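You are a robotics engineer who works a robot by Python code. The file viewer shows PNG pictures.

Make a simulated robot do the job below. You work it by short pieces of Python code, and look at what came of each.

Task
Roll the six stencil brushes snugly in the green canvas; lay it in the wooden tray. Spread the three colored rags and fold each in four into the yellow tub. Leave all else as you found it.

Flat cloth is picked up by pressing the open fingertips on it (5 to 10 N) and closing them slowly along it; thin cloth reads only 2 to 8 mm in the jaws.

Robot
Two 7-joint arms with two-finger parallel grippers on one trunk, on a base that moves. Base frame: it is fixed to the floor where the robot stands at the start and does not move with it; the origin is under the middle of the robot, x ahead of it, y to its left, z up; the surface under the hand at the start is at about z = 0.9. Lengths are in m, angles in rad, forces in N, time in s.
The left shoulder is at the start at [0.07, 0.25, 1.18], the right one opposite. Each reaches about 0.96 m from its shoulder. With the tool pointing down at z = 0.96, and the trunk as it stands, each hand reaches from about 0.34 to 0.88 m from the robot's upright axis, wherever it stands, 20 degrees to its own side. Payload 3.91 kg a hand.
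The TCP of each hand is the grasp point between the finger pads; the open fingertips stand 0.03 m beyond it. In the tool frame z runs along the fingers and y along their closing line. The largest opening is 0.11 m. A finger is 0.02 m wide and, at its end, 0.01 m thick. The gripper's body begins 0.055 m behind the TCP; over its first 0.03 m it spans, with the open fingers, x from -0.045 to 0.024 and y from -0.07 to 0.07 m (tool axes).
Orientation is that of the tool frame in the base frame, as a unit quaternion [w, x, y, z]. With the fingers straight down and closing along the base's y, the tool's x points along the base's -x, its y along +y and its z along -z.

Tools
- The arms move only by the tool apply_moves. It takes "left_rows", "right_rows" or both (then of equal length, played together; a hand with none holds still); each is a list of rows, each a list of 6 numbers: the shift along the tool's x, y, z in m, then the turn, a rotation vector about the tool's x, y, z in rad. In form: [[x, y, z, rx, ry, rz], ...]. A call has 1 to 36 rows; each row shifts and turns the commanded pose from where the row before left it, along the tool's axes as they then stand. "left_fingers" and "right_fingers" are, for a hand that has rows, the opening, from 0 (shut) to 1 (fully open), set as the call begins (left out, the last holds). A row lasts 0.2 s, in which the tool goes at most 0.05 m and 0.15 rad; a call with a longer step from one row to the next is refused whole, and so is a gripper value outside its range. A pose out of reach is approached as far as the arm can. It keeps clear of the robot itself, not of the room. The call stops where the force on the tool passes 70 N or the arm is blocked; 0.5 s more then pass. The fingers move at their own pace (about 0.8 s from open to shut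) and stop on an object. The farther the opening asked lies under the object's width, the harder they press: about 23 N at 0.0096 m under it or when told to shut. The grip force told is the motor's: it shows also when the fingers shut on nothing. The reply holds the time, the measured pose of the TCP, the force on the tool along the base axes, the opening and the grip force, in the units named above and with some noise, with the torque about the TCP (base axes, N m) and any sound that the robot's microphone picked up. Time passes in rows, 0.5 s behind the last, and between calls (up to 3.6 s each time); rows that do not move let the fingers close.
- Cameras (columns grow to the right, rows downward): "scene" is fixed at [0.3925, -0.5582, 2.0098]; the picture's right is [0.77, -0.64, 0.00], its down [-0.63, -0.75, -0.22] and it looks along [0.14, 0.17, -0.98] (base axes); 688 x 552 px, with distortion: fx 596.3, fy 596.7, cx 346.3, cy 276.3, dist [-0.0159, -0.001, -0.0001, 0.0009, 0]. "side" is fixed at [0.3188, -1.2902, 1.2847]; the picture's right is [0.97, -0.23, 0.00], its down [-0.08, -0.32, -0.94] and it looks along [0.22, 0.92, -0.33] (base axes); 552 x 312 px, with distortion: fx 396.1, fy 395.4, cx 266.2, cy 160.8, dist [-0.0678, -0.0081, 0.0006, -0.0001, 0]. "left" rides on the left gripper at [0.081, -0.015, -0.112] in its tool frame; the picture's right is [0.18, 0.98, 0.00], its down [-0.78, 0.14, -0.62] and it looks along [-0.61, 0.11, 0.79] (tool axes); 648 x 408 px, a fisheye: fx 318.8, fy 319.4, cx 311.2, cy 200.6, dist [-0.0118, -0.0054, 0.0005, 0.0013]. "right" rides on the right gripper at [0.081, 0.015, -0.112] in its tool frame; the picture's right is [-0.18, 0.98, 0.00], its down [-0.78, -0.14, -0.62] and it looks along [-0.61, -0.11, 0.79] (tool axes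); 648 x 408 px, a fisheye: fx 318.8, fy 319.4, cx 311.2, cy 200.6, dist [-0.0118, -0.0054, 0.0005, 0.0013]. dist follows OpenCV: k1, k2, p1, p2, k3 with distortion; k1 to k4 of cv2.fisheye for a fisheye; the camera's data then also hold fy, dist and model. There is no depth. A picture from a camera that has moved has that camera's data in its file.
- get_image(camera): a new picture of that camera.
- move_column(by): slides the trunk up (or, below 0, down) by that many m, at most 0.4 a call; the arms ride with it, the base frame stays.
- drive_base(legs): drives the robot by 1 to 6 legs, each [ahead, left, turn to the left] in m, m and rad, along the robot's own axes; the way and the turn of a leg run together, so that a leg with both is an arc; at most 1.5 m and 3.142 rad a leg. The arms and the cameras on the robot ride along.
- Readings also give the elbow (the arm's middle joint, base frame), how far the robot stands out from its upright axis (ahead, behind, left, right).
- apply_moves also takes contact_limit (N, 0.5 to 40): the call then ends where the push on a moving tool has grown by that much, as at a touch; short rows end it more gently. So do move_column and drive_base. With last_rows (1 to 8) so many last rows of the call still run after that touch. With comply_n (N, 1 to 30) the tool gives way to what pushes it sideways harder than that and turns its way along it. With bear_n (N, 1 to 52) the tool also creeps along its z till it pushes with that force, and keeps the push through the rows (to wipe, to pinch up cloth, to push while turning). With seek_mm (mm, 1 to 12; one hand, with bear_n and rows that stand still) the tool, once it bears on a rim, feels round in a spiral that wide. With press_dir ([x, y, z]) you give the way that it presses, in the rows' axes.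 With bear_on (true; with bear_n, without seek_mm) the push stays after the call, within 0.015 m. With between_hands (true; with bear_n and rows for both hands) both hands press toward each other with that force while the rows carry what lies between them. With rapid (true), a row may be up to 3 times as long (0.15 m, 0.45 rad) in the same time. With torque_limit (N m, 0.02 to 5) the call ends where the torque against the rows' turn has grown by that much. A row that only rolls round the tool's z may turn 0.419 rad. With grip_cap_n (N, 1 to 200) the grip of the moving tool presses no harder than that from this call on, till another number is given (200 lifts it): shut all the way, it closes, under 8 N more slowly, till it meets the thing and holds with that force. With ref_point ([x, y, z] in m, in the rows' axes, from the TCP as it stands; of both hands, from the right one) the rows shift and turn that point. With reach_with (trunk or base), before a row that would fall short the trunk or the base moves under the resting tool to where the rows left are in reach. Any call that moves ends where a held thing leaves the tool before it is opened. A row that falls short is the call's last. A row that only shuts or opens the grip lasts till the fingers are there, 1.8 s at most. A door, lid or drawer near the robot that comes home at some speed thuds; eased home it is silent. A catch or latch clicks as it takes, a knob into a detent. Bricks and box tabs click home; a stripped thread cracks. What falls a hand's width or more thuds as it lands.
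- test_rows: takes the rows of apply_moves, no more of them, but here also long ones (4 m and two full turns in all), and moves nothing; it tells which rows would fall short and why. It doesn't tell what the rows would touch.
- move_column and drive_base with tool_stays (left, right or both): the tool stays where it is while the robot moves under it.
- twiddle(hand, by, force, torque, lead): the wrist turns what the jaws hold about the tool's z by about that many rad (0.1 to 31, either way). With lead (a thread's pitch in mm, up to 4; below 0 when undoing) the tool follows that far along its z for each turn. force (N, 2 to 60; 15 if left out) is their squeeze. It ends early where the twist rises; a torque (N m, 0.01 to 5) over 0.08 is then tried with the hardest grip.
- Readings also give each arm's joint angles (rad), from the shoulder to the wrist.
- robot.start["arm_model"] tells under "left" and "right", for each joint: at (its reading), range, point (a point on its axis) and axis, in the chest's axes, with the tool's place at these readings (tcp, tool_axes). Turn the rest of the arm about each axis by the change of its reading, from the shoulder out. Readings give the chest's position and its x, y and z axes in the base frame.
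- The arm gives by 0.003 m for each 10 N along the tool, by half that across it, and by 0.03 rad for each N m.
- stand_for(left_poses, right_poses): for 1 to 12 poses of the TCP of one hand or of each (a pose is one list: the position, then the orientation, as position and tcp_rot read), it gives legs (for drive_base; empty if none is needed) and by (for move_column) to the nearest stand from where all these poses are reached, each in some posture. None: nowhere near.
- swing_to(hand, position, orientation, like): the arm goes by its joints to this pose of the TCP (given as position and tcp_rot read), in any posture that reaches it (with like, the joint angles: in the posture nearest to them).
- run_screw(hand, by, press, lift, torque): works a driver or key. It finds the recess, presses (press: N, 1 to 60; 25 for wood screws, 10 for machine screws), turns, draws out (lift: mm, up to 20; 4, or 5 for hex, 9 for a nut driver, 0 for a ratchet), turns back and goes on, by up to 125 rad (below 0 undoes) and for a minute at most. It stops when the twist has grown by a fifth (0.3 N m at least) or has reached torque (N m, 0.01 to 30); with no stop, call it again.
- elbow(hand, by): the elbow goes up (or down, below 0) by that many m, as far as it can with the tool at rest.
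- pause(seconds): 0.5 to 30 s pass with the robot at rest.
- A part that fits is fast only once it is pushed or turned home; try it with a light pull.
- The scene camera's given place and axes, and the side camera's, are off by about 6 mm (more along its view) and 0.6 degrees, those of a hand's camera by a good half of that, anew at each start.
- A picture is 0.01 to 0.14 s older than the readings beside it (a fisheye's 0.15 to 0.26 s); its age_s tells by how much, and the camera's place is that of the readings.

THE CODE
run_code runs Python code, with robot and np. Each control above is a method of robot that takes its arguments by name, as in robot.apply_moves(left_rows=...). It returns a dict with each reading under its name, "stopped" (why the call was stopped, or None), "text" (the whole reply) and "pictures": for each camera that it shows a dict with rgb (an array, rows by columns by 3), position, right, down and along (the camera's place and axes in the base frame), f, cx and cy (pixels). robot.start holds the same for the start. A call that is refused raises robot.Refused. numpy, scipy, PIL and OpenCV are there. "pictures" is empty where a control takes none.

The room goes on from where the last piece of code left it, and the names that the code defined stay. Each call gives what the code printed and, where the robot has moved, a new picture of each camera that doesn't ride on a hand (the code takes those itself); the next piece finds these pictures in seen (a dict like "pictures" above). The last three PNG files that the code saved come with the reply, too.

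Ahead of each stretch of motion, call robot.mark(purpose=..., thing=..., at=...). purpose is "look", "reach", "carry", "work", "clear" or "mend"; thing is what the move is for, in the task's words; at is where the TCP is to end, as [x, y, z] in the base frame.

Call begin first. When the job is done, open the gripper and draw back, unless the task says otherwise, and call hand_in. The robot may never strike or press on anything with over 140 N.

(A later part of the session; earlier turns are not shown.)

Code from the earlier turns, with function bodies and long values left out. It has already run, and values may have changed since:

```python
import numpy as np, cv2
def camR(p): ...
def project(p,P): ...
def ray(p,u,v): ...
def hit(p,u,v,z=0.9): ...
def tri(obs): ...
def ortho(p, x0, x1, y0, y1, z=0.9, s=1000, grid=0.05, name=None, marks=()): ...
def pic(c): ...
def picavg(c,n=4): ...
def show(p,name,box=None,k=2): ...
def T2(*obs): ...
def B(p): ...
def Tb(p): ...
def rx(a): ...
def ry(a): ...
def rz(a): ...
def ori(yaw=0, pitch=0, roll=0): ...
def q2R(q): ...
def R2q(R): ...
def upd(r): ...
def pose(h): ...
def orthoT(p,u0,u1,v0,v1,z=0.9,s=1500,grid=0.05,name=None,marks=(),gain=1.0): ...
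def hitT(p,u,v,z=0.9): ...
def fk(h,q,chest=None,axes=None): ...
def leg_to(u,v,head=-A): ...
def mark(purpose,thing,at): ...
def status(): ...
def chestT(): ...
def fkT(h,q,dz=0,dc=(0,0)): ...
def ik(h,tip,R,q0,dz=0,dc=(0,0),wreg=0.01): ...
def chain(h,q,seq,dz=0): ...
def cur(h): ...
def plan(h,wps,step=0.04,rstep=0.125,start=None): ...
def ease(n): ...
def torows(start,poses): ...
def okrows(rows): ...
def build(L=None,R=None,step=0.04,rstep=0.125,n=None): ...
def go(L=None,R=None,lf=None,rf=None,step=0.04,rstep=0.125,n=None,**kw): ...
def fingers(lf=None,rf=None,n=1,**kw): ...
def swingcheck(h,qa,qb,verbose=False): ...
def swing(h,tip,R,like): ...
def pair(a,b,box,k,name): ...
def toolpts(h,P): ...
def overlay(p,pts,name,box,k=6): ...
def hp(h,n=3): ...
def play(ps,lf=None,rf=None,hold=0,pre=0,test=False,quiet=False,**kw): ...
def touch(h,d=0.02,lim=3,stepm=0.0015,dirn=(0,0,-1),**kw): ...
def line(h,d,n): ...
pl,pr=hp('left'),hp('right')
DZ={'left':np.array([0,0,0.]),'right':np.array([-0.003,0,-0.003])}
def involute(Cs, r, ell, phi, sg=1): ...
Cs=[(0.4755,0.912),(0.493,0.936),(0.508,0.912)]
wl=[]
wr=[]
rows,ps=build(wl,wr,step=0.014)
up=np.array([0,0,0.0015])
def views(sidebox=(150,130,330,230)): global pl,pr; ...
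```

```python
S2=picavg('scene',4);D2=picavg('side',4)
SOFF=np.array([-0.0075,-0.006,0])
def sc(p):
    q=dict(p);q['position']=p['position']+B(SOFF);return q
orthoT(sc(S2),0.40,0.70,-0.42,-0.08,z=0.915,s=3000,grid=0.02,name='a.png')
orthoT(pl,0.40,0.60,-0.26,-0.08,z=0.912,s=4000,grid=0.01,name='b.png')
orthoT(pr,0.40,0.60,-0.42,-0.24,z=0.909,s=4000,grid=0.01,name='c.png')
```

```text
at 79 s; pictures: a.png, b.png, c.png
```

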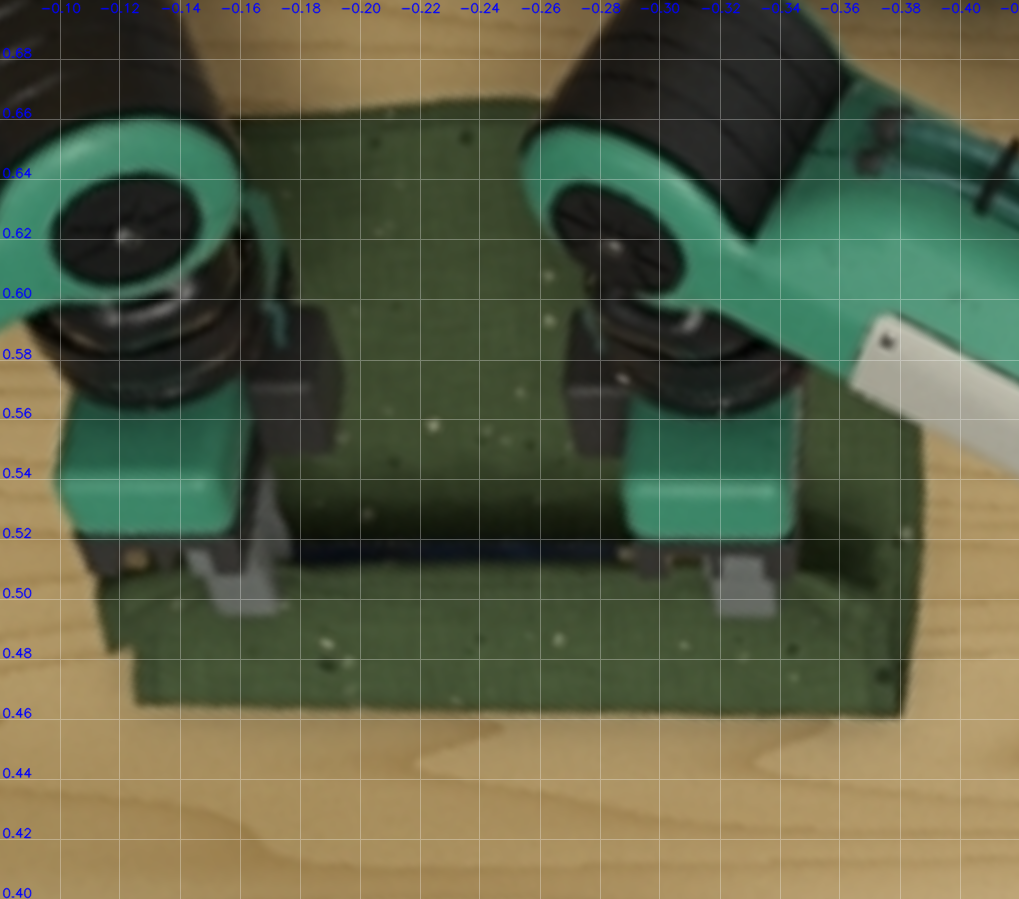

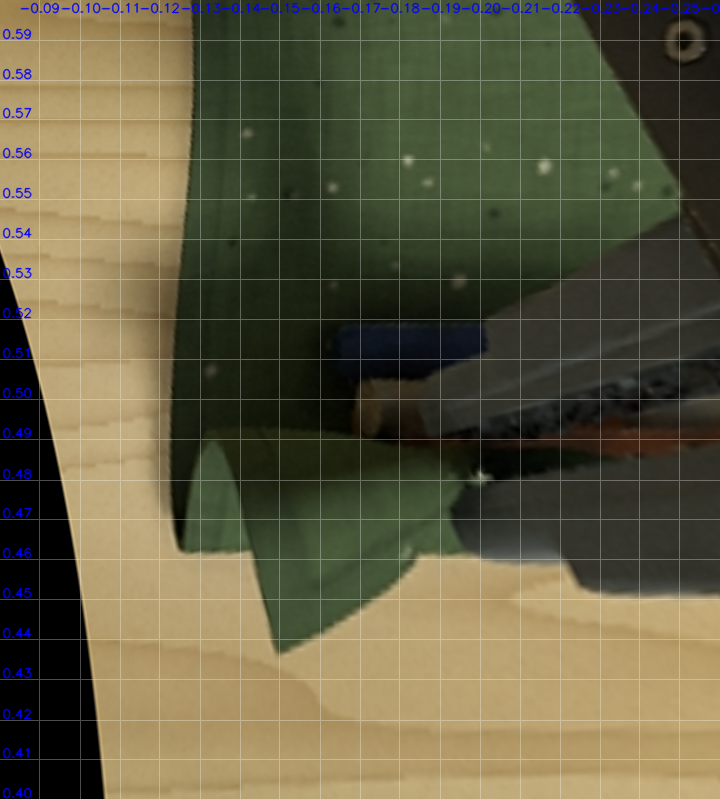

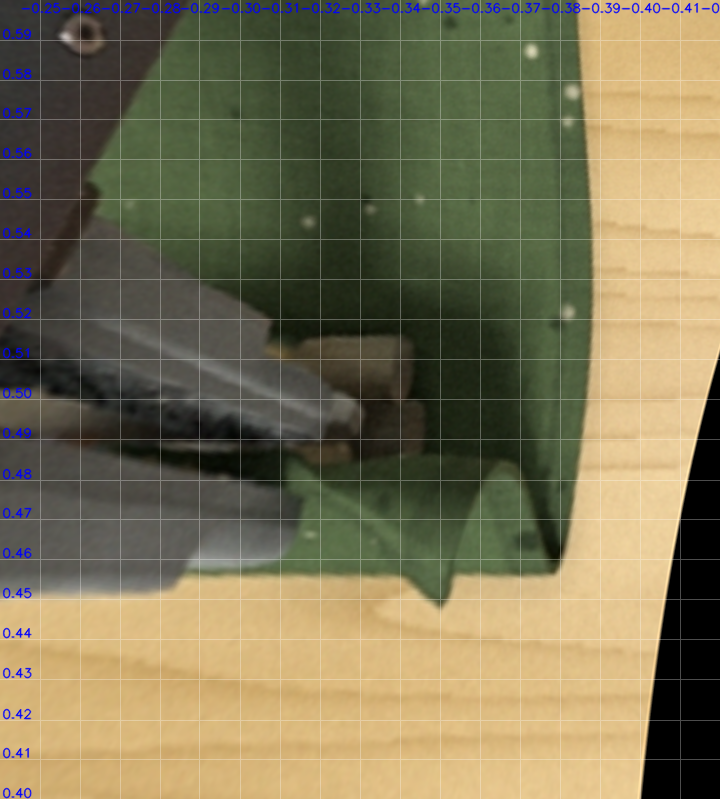

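```python
mark('work','green canvas',[0.54,-0.175,0.958])
def both(pts,vl=-0.175,vr=-0.334,yl=-90,yr=90):
    return dict(L=[(np.array([u,vl,z]),ori(yl,pt)) for u,z,pt in pts],R=[(np.array([u,vr,z])+DZ['right'],ori(yr,pt)) for u,z,pt in pts])
go(**both([(0.5155,0.947,42),(0.518,0.9385,48)]),step=0.008,rstep=0.08)
show(picavg('side'),'d.png',(150,130,330,230),6)
mark('clear','green canvas',[0.54,-0.175,0.958])
fingers(lf=0.025,rf=0.025)
views()
```

```text
left tip [ 0.5183 -0.1749  0.9385] err [ 0.3  0.1 -0. ] [-0.1 -0.1 -0.2] F [ 0.1 -0.6  0. ] w 0.0024 gf 22.9
right tip [ 0.5159 -0.3346  0.9355] err [ 0.9 -0.6 -0. ] [-0.3 -0.1  0.3] F [-0.1  1.3  0.7] w 0.0074 gf 8.6
left tip [ 0.5182 -0.1754  0.9386] err [-0.2 -0.5  0.1] [ 0.1  0.1 -0. ] F [ 0.1 -0.7 -0.2] w 0.0254 gf 0.1
right tip [ 0.5157 -0.3351  0.9356] err [-0.2 -0.5  0.1] [0. 0. 0.] F [0.2 1.  0.8] w 0.0254 gf 0.1
at 81 s; pictures: scene, side, a.png, b.png, c.png
```

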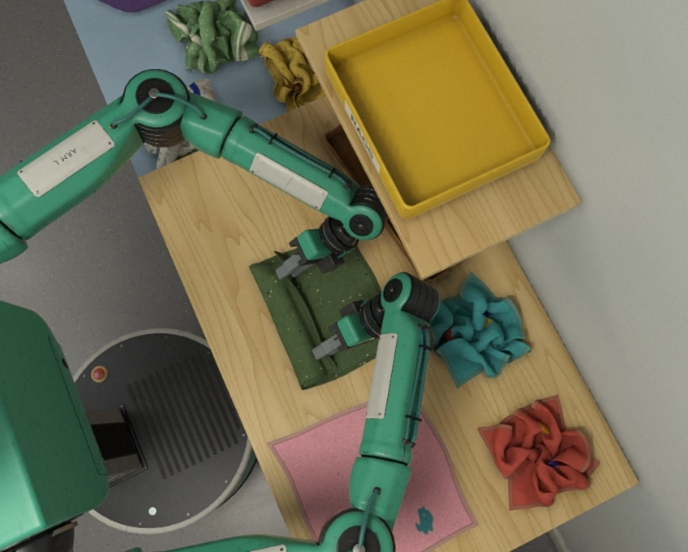

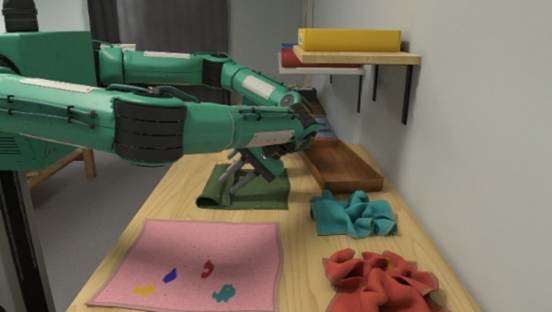

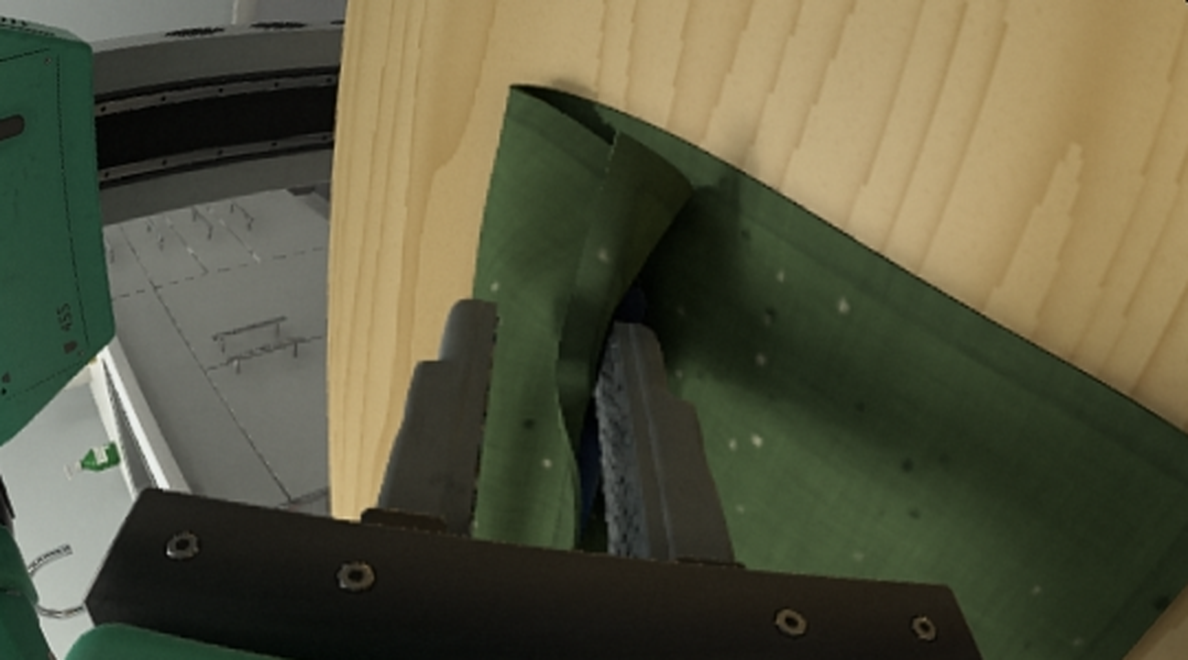

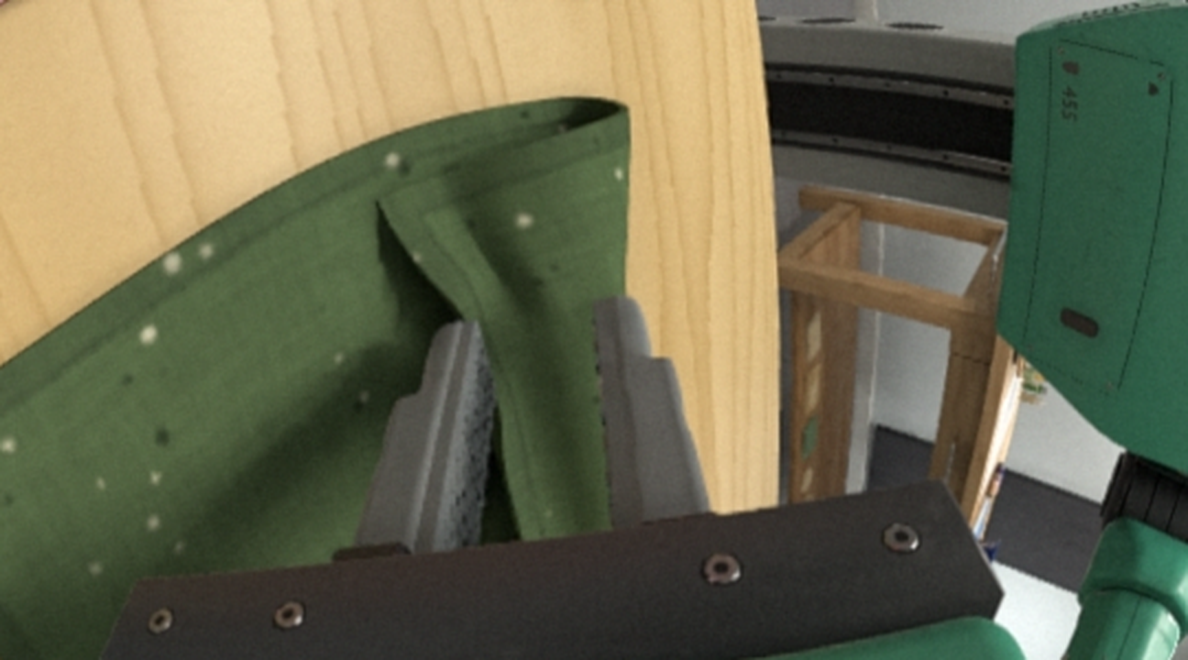

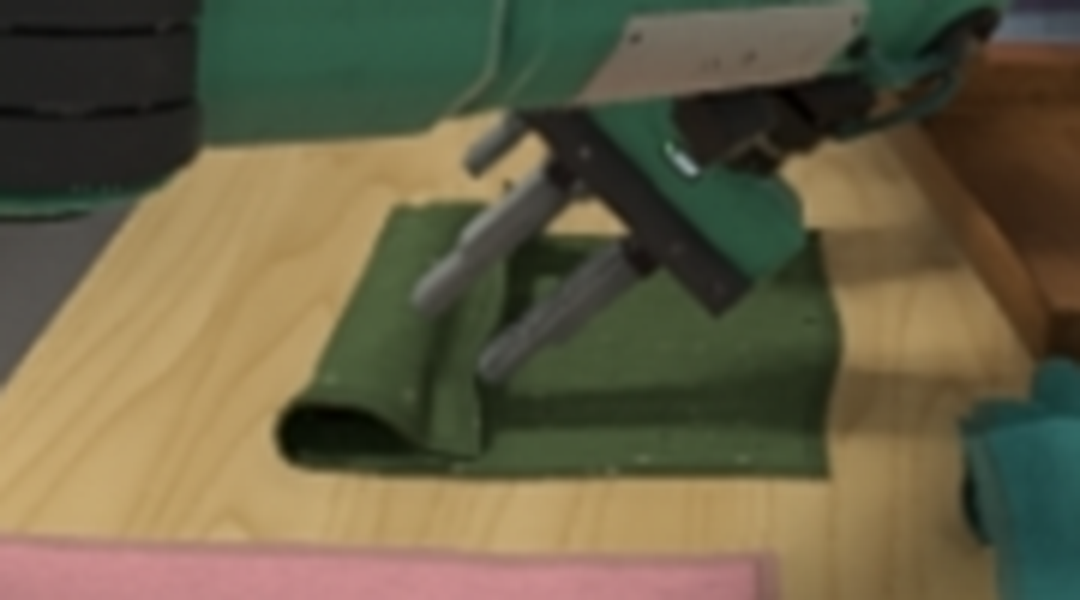

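```python
S2=picavg('scene',6);pl,pr=hp('left',2),hp('right',3)
orthoT(sc(S2),0.40,0.70,-0.42,-0.08,z=0.92,s=3000,grid=0.02,name='a.png',gain=1.5)
orthoT(pl,0.42,0.58,-0.28,-0.10,z=0.925,s=5000,grid=0.01,name='b.png',gain=1.8)
orthoT(pr,0.42,0.58,-0.41,-0.23,z=0.915,s=5000,grid=0.01,name='c.png',gain=1.5)
```

```text
at 81 s; pictures: a.png, b.png, c.png
```

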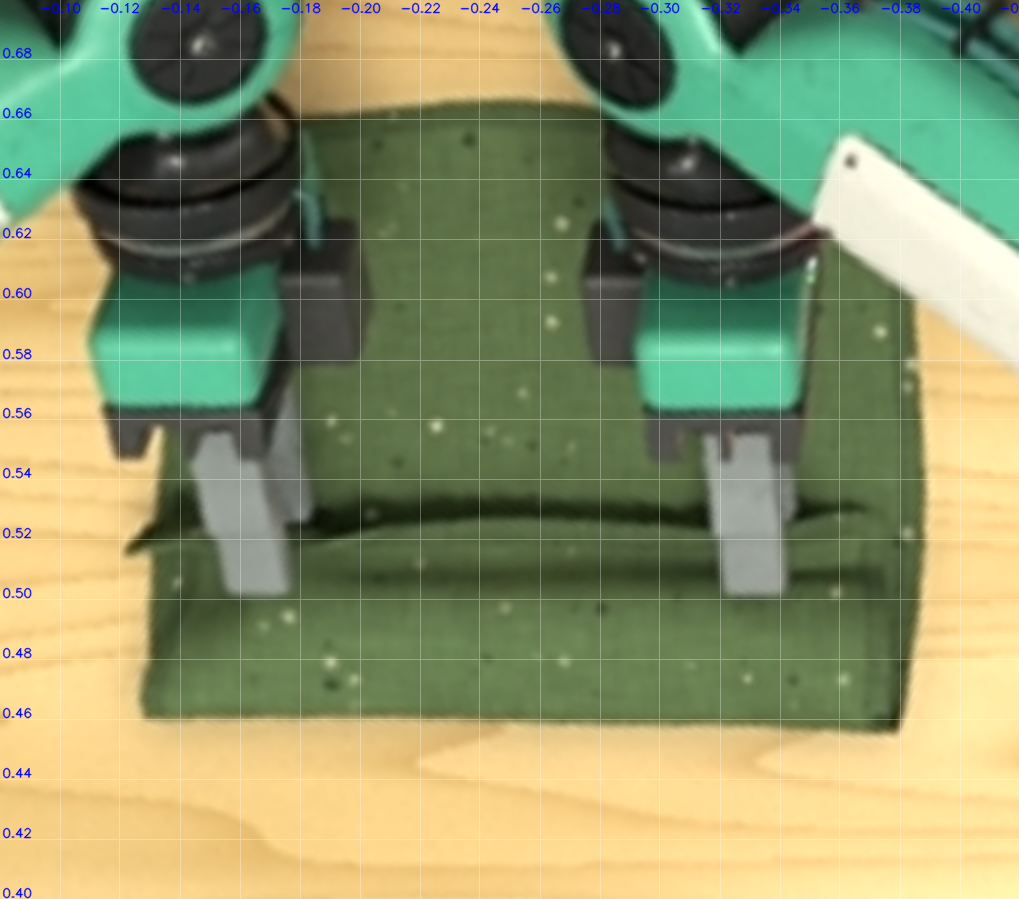

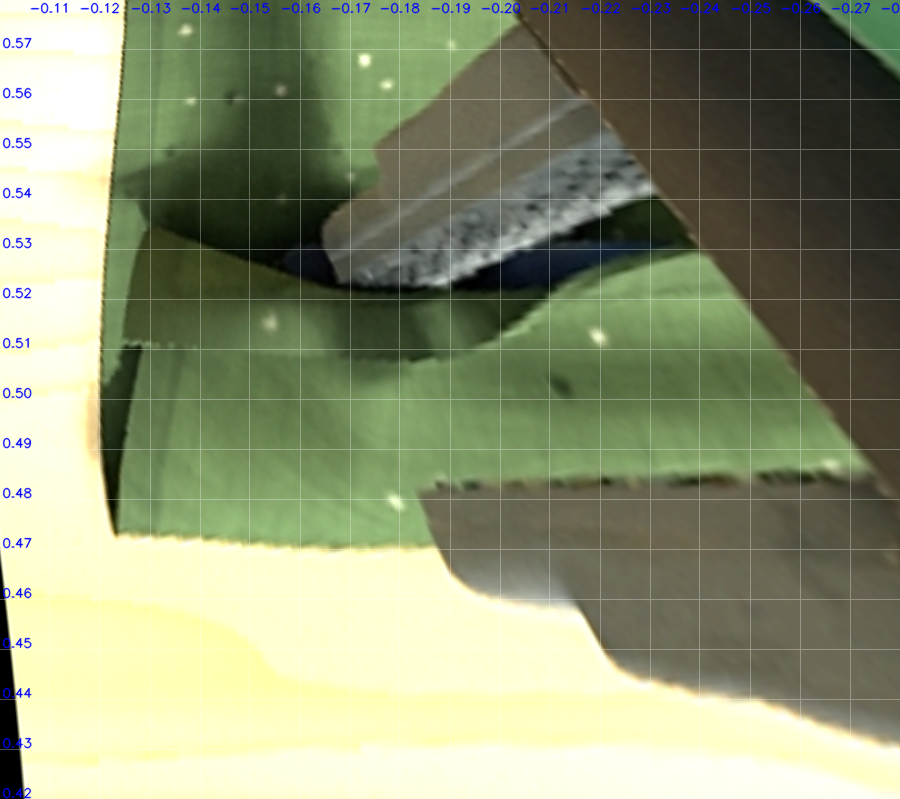

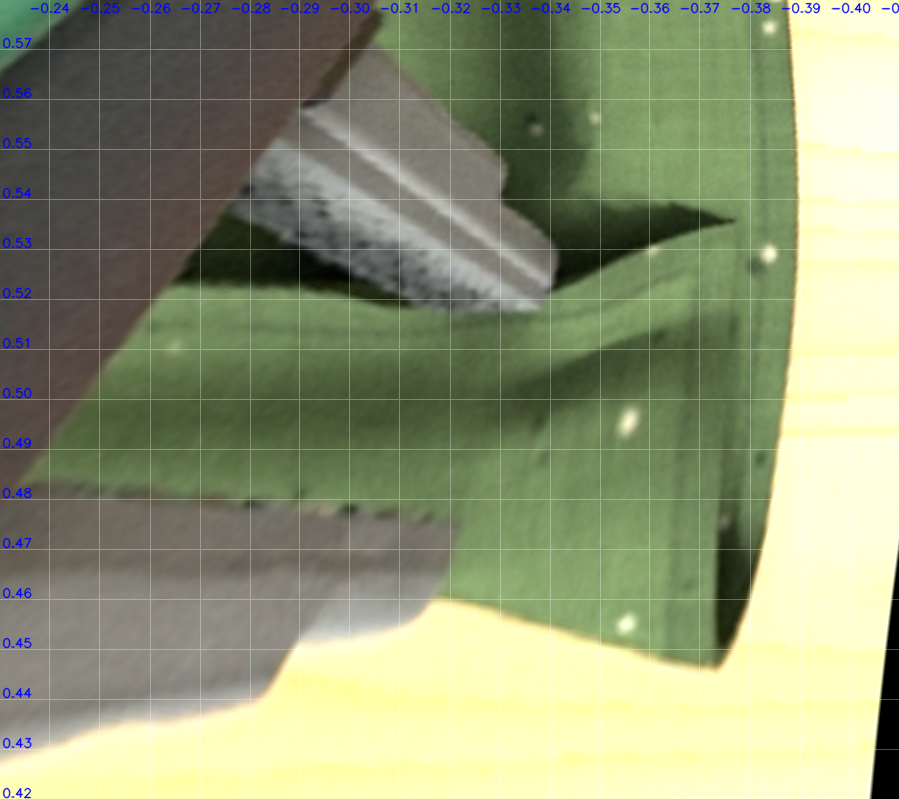

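View /workdir/runs/start0/d.png

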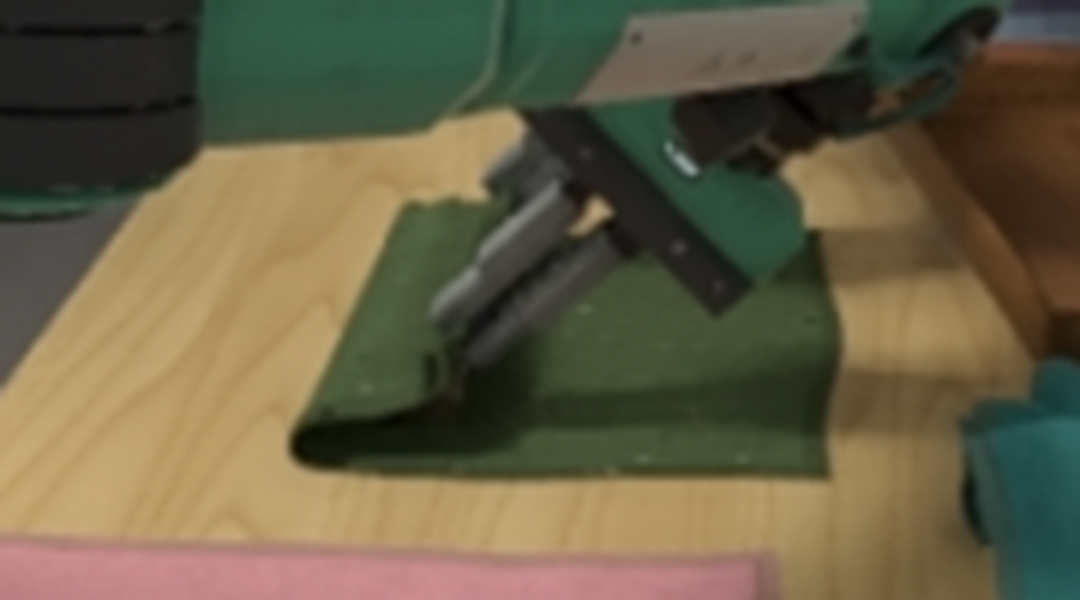

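```python
def viam(m,th,w=0.015):
    t=np.radians(th);return (m[0]+(w/2+.005)*np.cos(t),m[1]-(w/2+.005)*np.sin(t),th)
pts=[viam((0.5075,0.938),41),viam((0.5135,0.930),32),viam((0.5205,0.9225),21),viam((0.526,0.916),12),viam((0.5278,0.911),7)]
print(np.round(pts,4))
mark('work','green canvas',[0.543,-0.175,0.94])
go(**both(pts),step=0.007,rstep=0.1,lf=0.015,rf=0.015)
views()
```

```text
[[ 0.5169  0.9298 41.    ]
 [ 0.5241  0.9234 32.    ]
 [ 0.5322  0.918  21.    ]
 [ 0.5382  0.9134 12.    ]
 [ 0.5402  0.9095  7.    ]]
left tip [ 0.5398 -0.1751  0.9098] err [-0.4 -0.1  0.4] [-0.1  0.2 -0.1] F [-0.1 -0.4  0.5] w 0.0154 gf 0.0
right tip [ 0.5374 -0.334   0.9067] err [0.2 0.  0.3] [ 0.3  0.3 -0.2] F [0.1 0.3 0.2] w 0.0154 gf 0.1
at 84 s; pictures: scene, side, a.png, b.png, c.png
```

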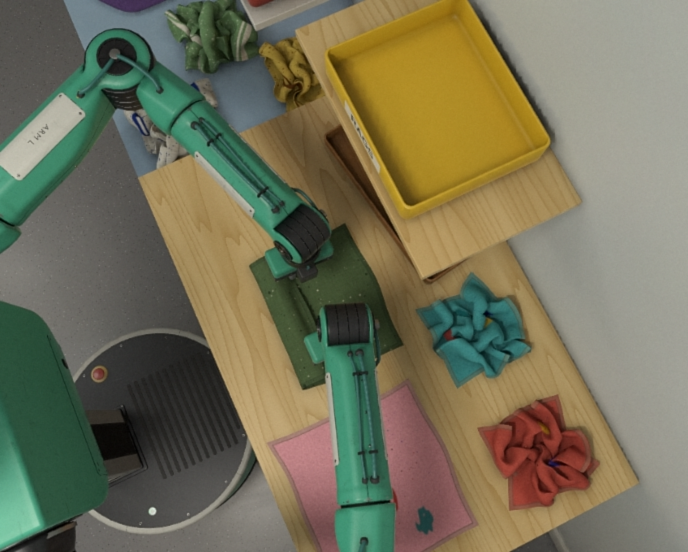

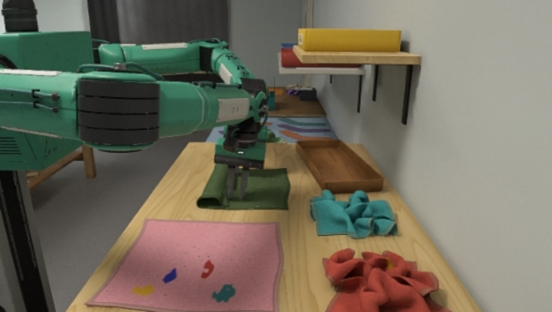

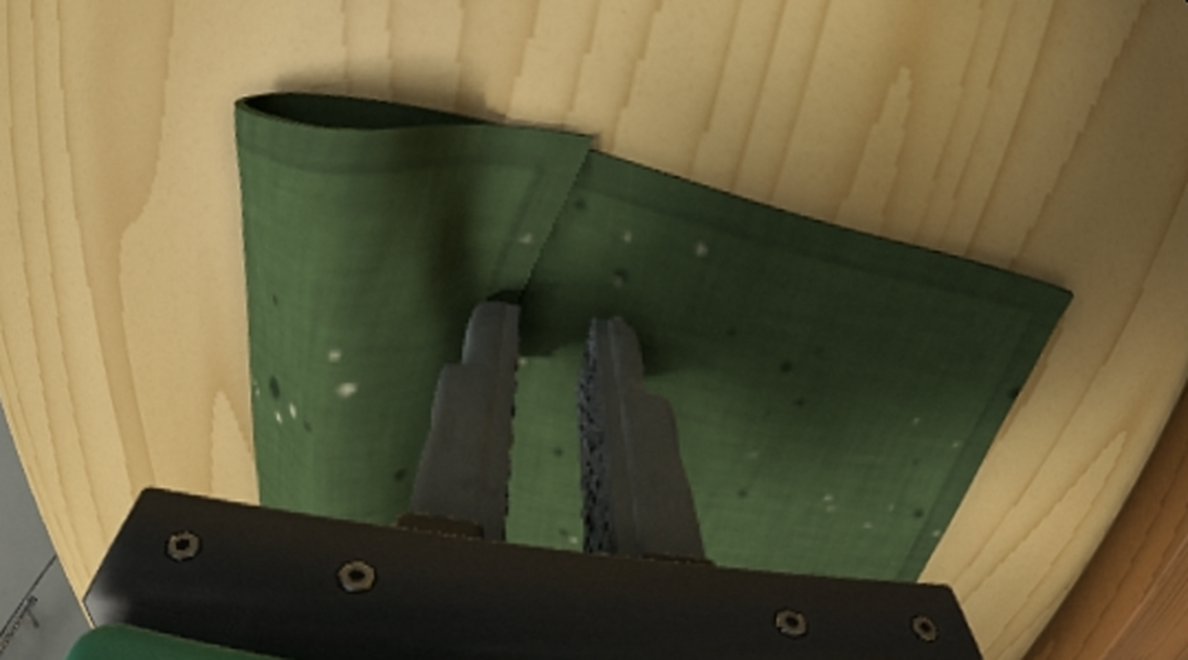

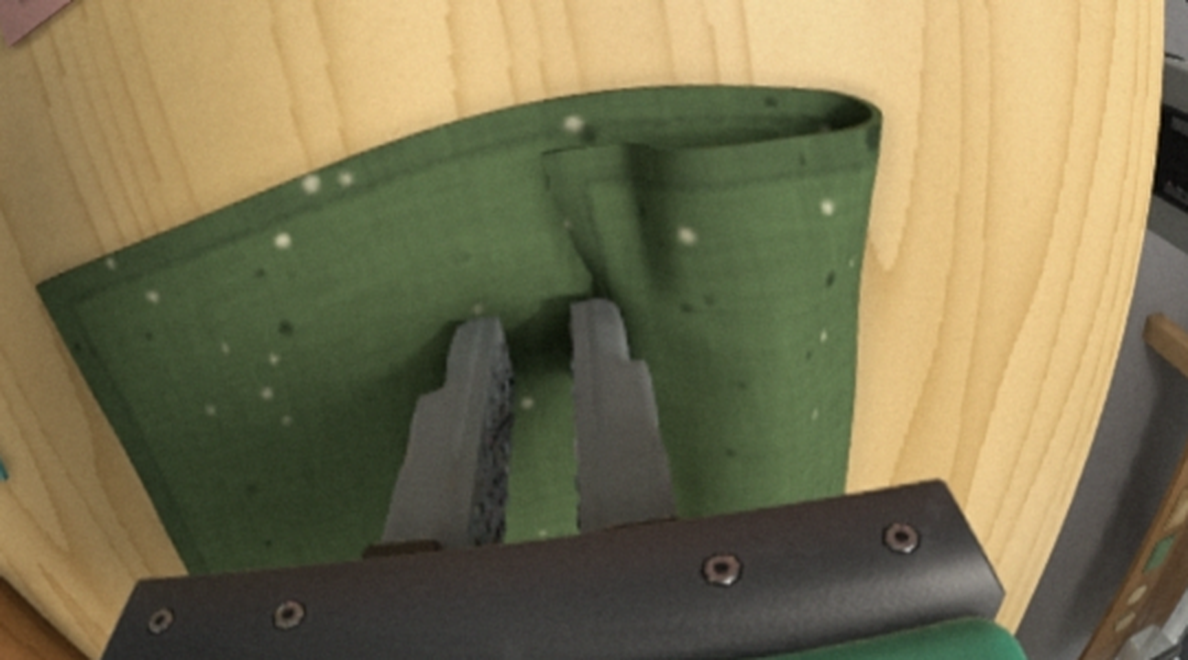

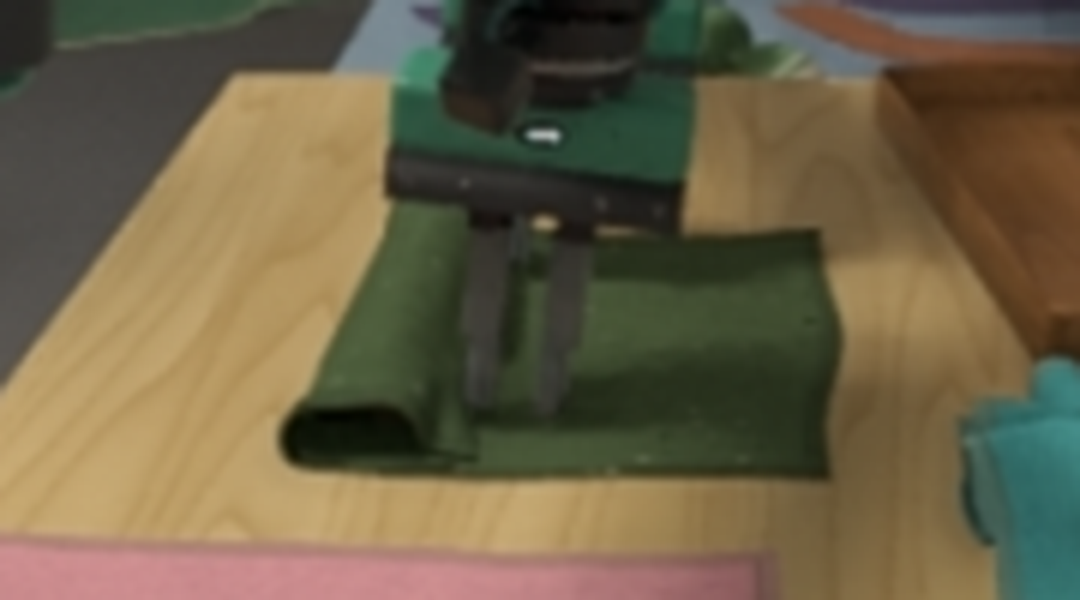

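```python
mark('reach','far edge of the green canvas',[0.64,-0.175,0.95])
go(**both([(0.56,0.916,4),(0.635,0.922,0)]),step=0.025)
S2=picavg('scene',6);pl,pr=hp('left',2),hp('right',3)
orthoT(pl,0.44,0.70,-0.28,-0.10,z=0.904,s=4000,grid=0.01,name='a.png',gain=1.5)
orthoT(pr,0.44,0.70,-0.41,-0.23,z=0.901,s=4000,grid=0.01,name='b.png',gain=1.3)
show(picavg('side'),'c.png',(150,30,330,230),5)
```

```text
left tip [ 0.6354 -0.1743  0.922 ] err [0.4 0.7 0. ] [-0.1 -0.1  0.1] F [-0.3 -0.5 -0.1] w 0.0154 gf 0.1
right tip [ 0.6316 -0.3343  0.9191] err [-0.4 -0.3  0.1] [-0.5 -0.1  0.2] F [-0.4 -0.   0.6] w 0.0154 gf 0.0
at 85 s; pictures: scene, side, a.png, b.png, c.png
```

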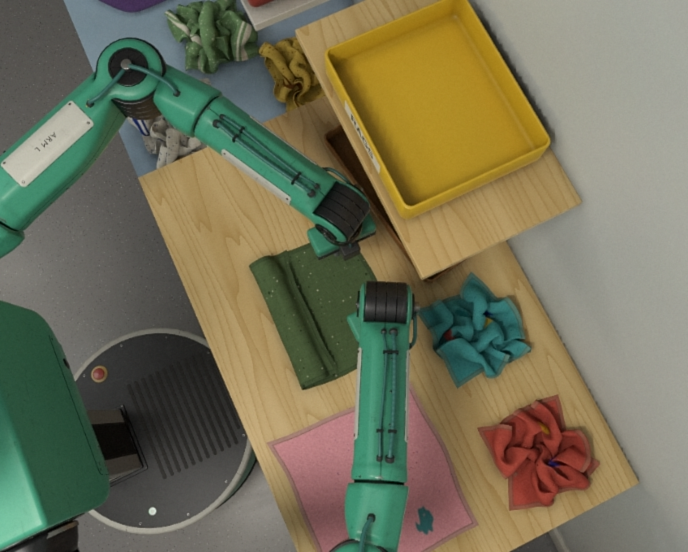

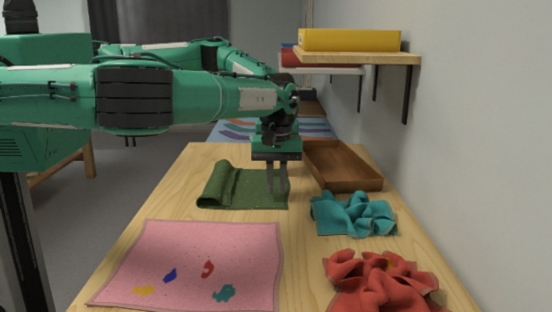

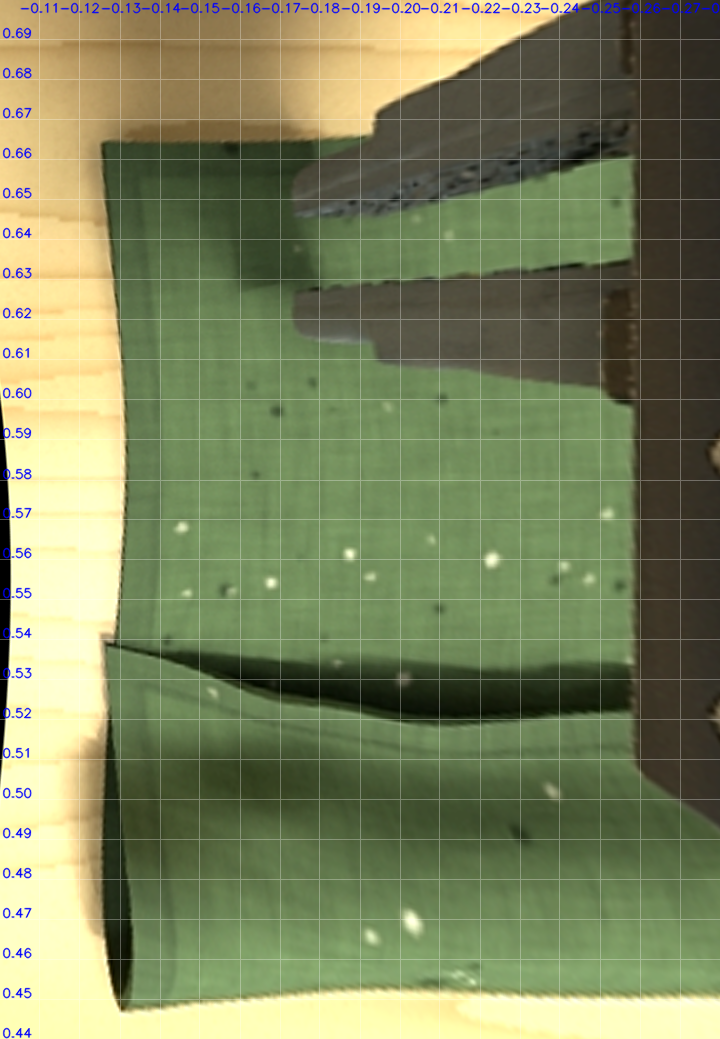

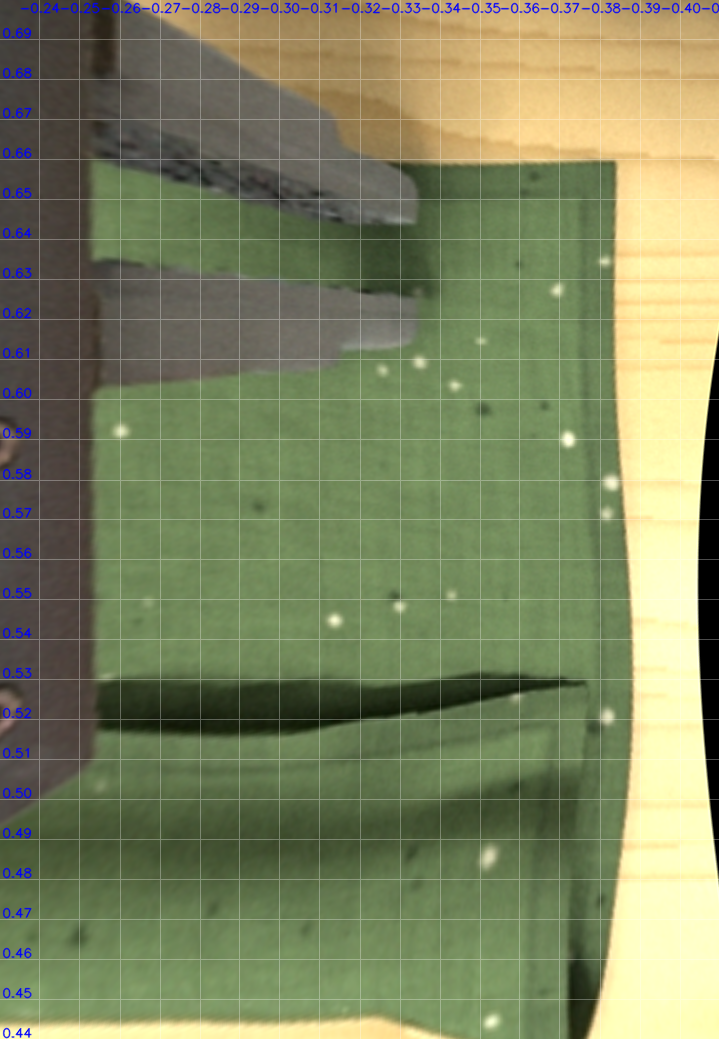

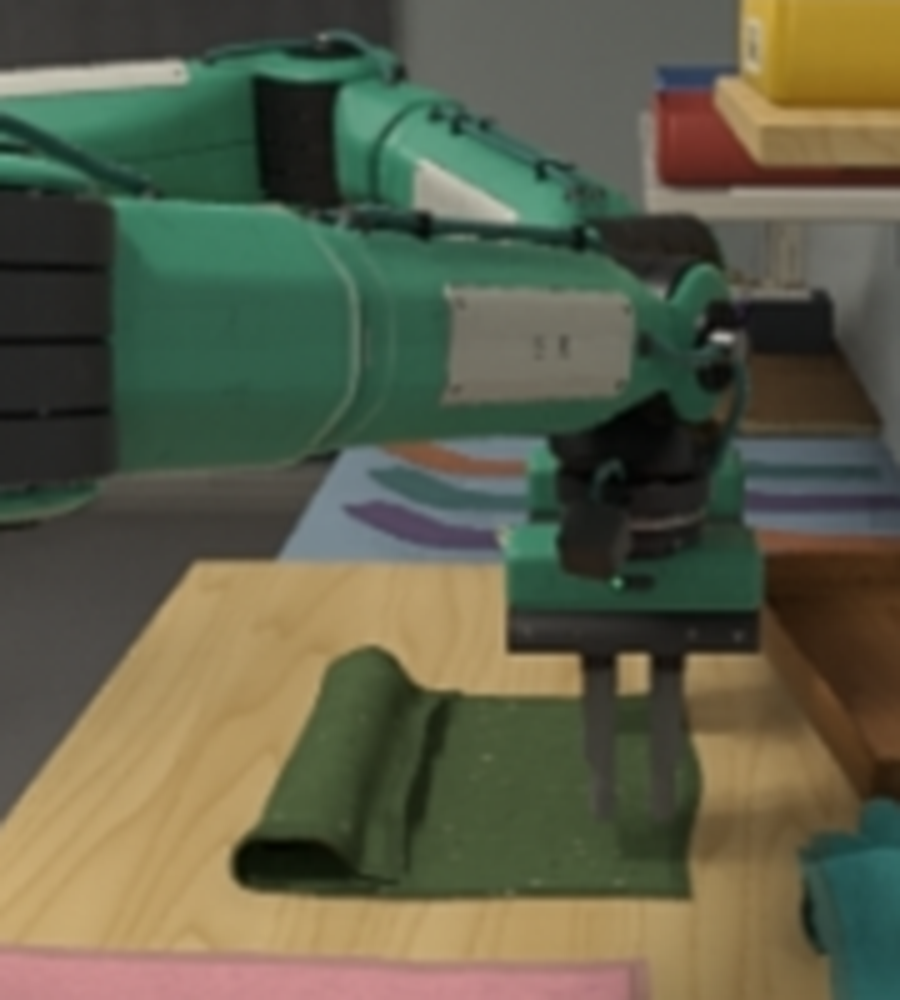

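```python
mark('reach','far edge of the green canvas',[0.65,-0.175,0.934])
go(L=[([0.648,-0.175,0.913],ori(-90)),([0.6515,-0.175,0.905],ori(-90))],R=[([0.643,-0.334,0.91],ori(90)),([0.646,-0.334,0.9025],ori(90))],step=0.01,lf=0.032,rf=0.032)
r=play({'left':[cur('left')]*3,'right':[cur('right')]*3},bear_n=6)
mark('work','far edge of the green canvas',[0.64,-0.175,0.934])
r=play({'left':line('left',[-0.012,0,0],9),'right':line('right',[-0.012,0,0],9)},lf=0,rf=0,bear_n=6,grip_cap_n=7.5,hold=1)
views()
```

```text
left tip [ 0.6514 -0.1749  0.9053] err [-0.1  0.1  0.3] [-0.1  0.1  0.1] F [ 0.2 -0.5  0. ] w 0.0323 gf 0.1
right tip [ 0.6462 -0.3336  0.9029] err [0.2 0.4 0.4] [-0.1 -0.1 -0.3] F [-0.2 -0.1  0.1] w 0.0323 gf 0.0
left tip [ 0.6511 -0.1748  0.9041] err [-0.3  0.1 -1.2] [0. 0. 0.] F [ 0.2 -0.5  5.8] w 0.0323 gf 0.2
right tip [ 0.646  -0.3335  0.9012] err [-0.2  0.  -1.7] [0. 0. 0.] F [-0.2 -1.4  6.9] w 0.0323 gf 0.1
left tip [ 0.6399 -0.1759  0.9039] err [ 0.8 -1.1 -0.2] [ 0.  -0.2  0. ] F [ 1.7 -0.8  5.9] w 0.0083 gf 6.6
right tip [ 0.635  -0.3331  0.9013] err [1.  0.4 0.1] [ 0.5 -0.1 -0.1] F [1.  0.5 5.9] w 0.0027 gf 7.2
at 90 s; pictures: scene, side, a.png, b.png, c.png
```

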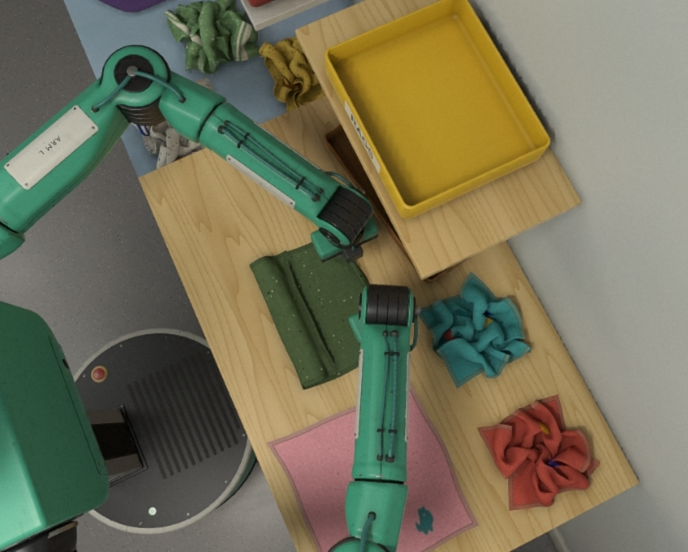

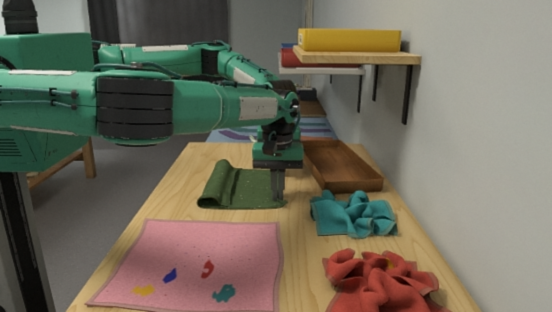

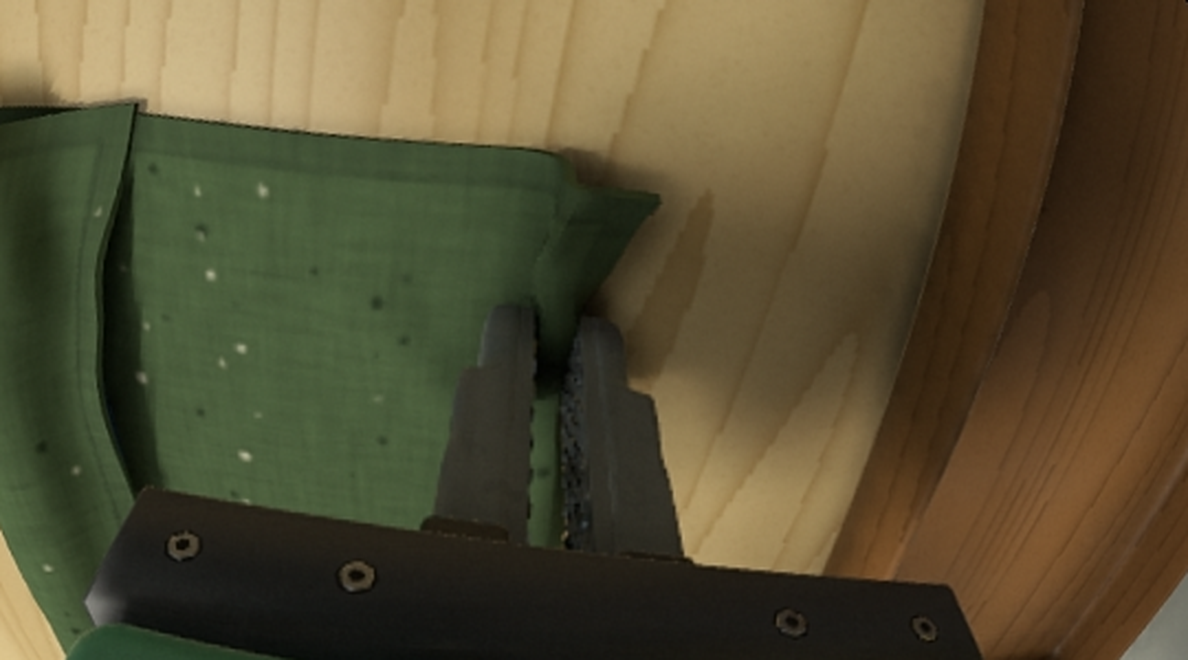

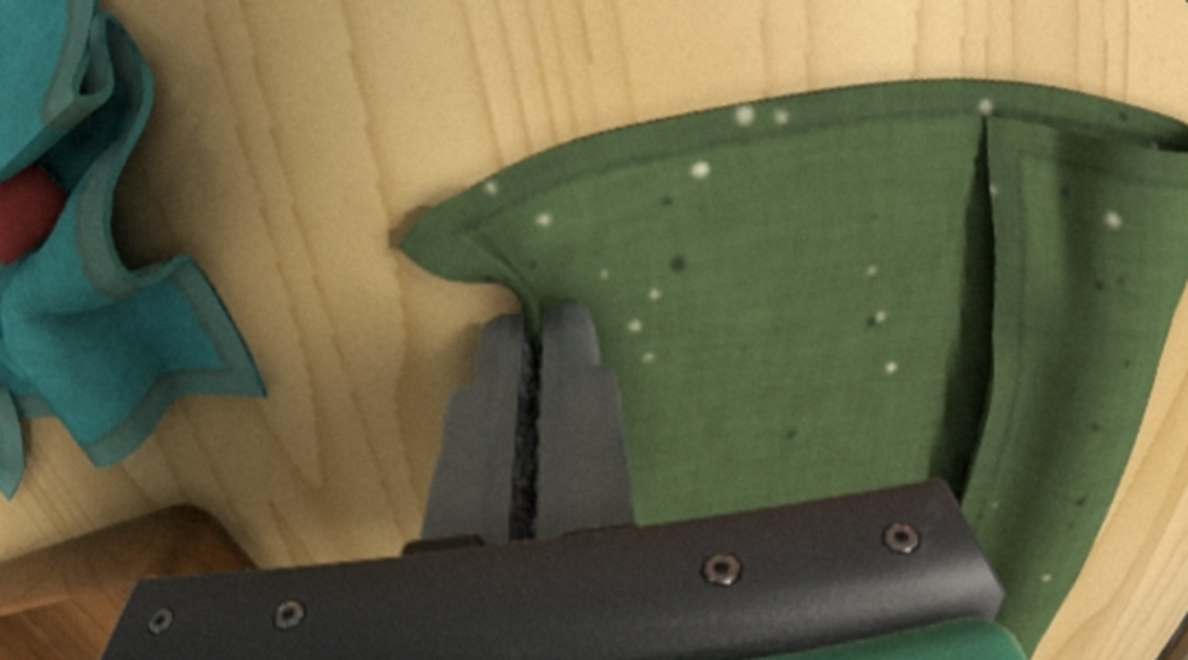

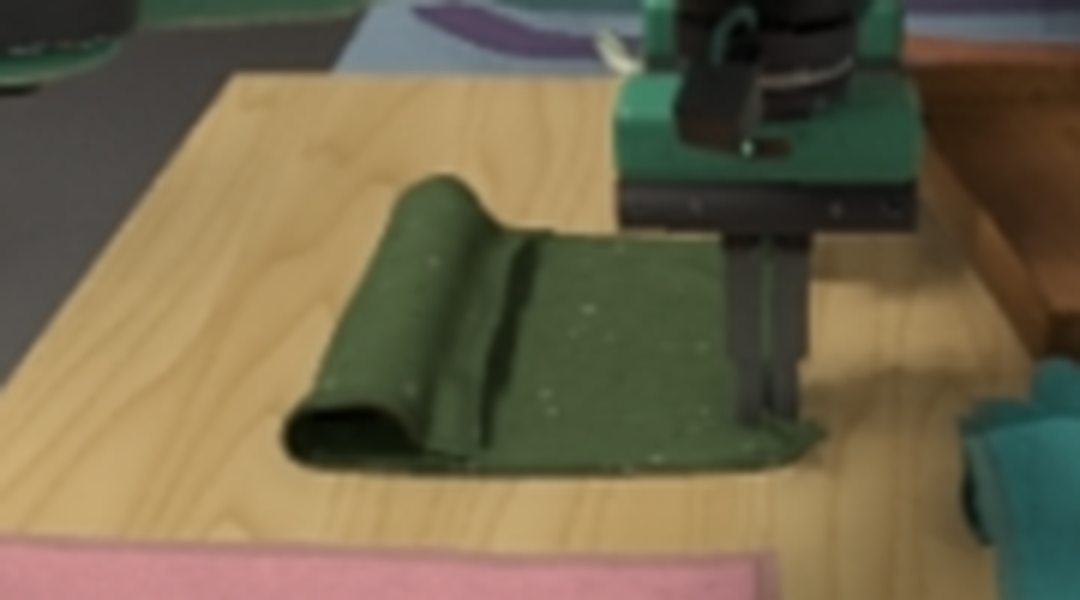

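```python
Cs=[(0.512,0.914),(0.492,0.935),(0.472,0.914)]
pts=[]
for ph,sl,pt in[(10,.002,-4),(25,.003,-11),(45,.003,-19),(65,.003,-25),(85,.003,-30),(105,.002,-34),(125,.001,-38),(150,0,-42),(175,0,-45),(200,0,-48)]:
    u,z=involute(Cs,0.0115,0.125-sl,np.radians(ph),-1);pts.append((u,z,pt))
print(np.round(pts,4))
a=both(pts);rows,ps=build(a['L'],a['R'],step=0.016);r=play(ps,test=True)
if 'every row' in r['text']:
    mark('work','green canvas',[0.41,-0.175,0.945])
    play(ps,pre=1,lf=0,rf=0,grip_cap_n=12)
    views();status()
```

```text
[[  0.6332   0.9237  -4.    ]
 [  0.6229   0.953  -11.    ]
 [  0.6      0.9857 -19.    ]
 [  0.5685   1.0079 -25.    ]
 [  0.5326   1.0175 -30.    ]
 [  0.4967   1.0154 -34.    ]
 [  0.4647   1.0016 -38.    ]
 [  0.4407   0.9779 -42.    ]
 [  0.4324   0.9518 -45.    ]
 [  0.4356   0.9267 -48.    ]]
every row is in reach
left tip [ 0.4352 -0.174   0.9246] err [-0.4  1.  -2.1] [ 0.3 -0.  -0.2] F [ 0.1 -1.2  0. ] w 0.0051 gf 10.6
right tip [ 0.432  -0.3346  0.9213] err [-0.6 -0.6 -2.4] [-0.4  0.4  0.4] F [ 0.6  0.1 -0.7] w 0.0026 gf 10.5
left tip [ 0.4352 -0.174   0.9246] z [ 0.74 -0.   -0.67] y [ 0.67 -0.01  0.74] F [ 0.1 -1.2  0. ] w 0.0051 gf 10.6 elb [0.43 0.13 1.2 ] q [ 1.65  0.4  -2.06  2.48  0.54 -1.72  0.61]
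right tip [ 0.432  -0.3346  0.9213] z [ 0.74  0.   -0.67] y [-0.67 -0.01 -0.74] F [ 0.6  0.1 -0.7] w 0.0026 gf 10.5 elb [ 0.44 -0.64  1.2 ] q [ 1.64  0.38 -2.05  2.48  0.55 -1.73  0.62]
base [-0.009 -0.258] 0.0 chest z 1.1803 t 94.4 stopped None
at 94 s; pictures: scene, side, a.png, b.png, c.png
```

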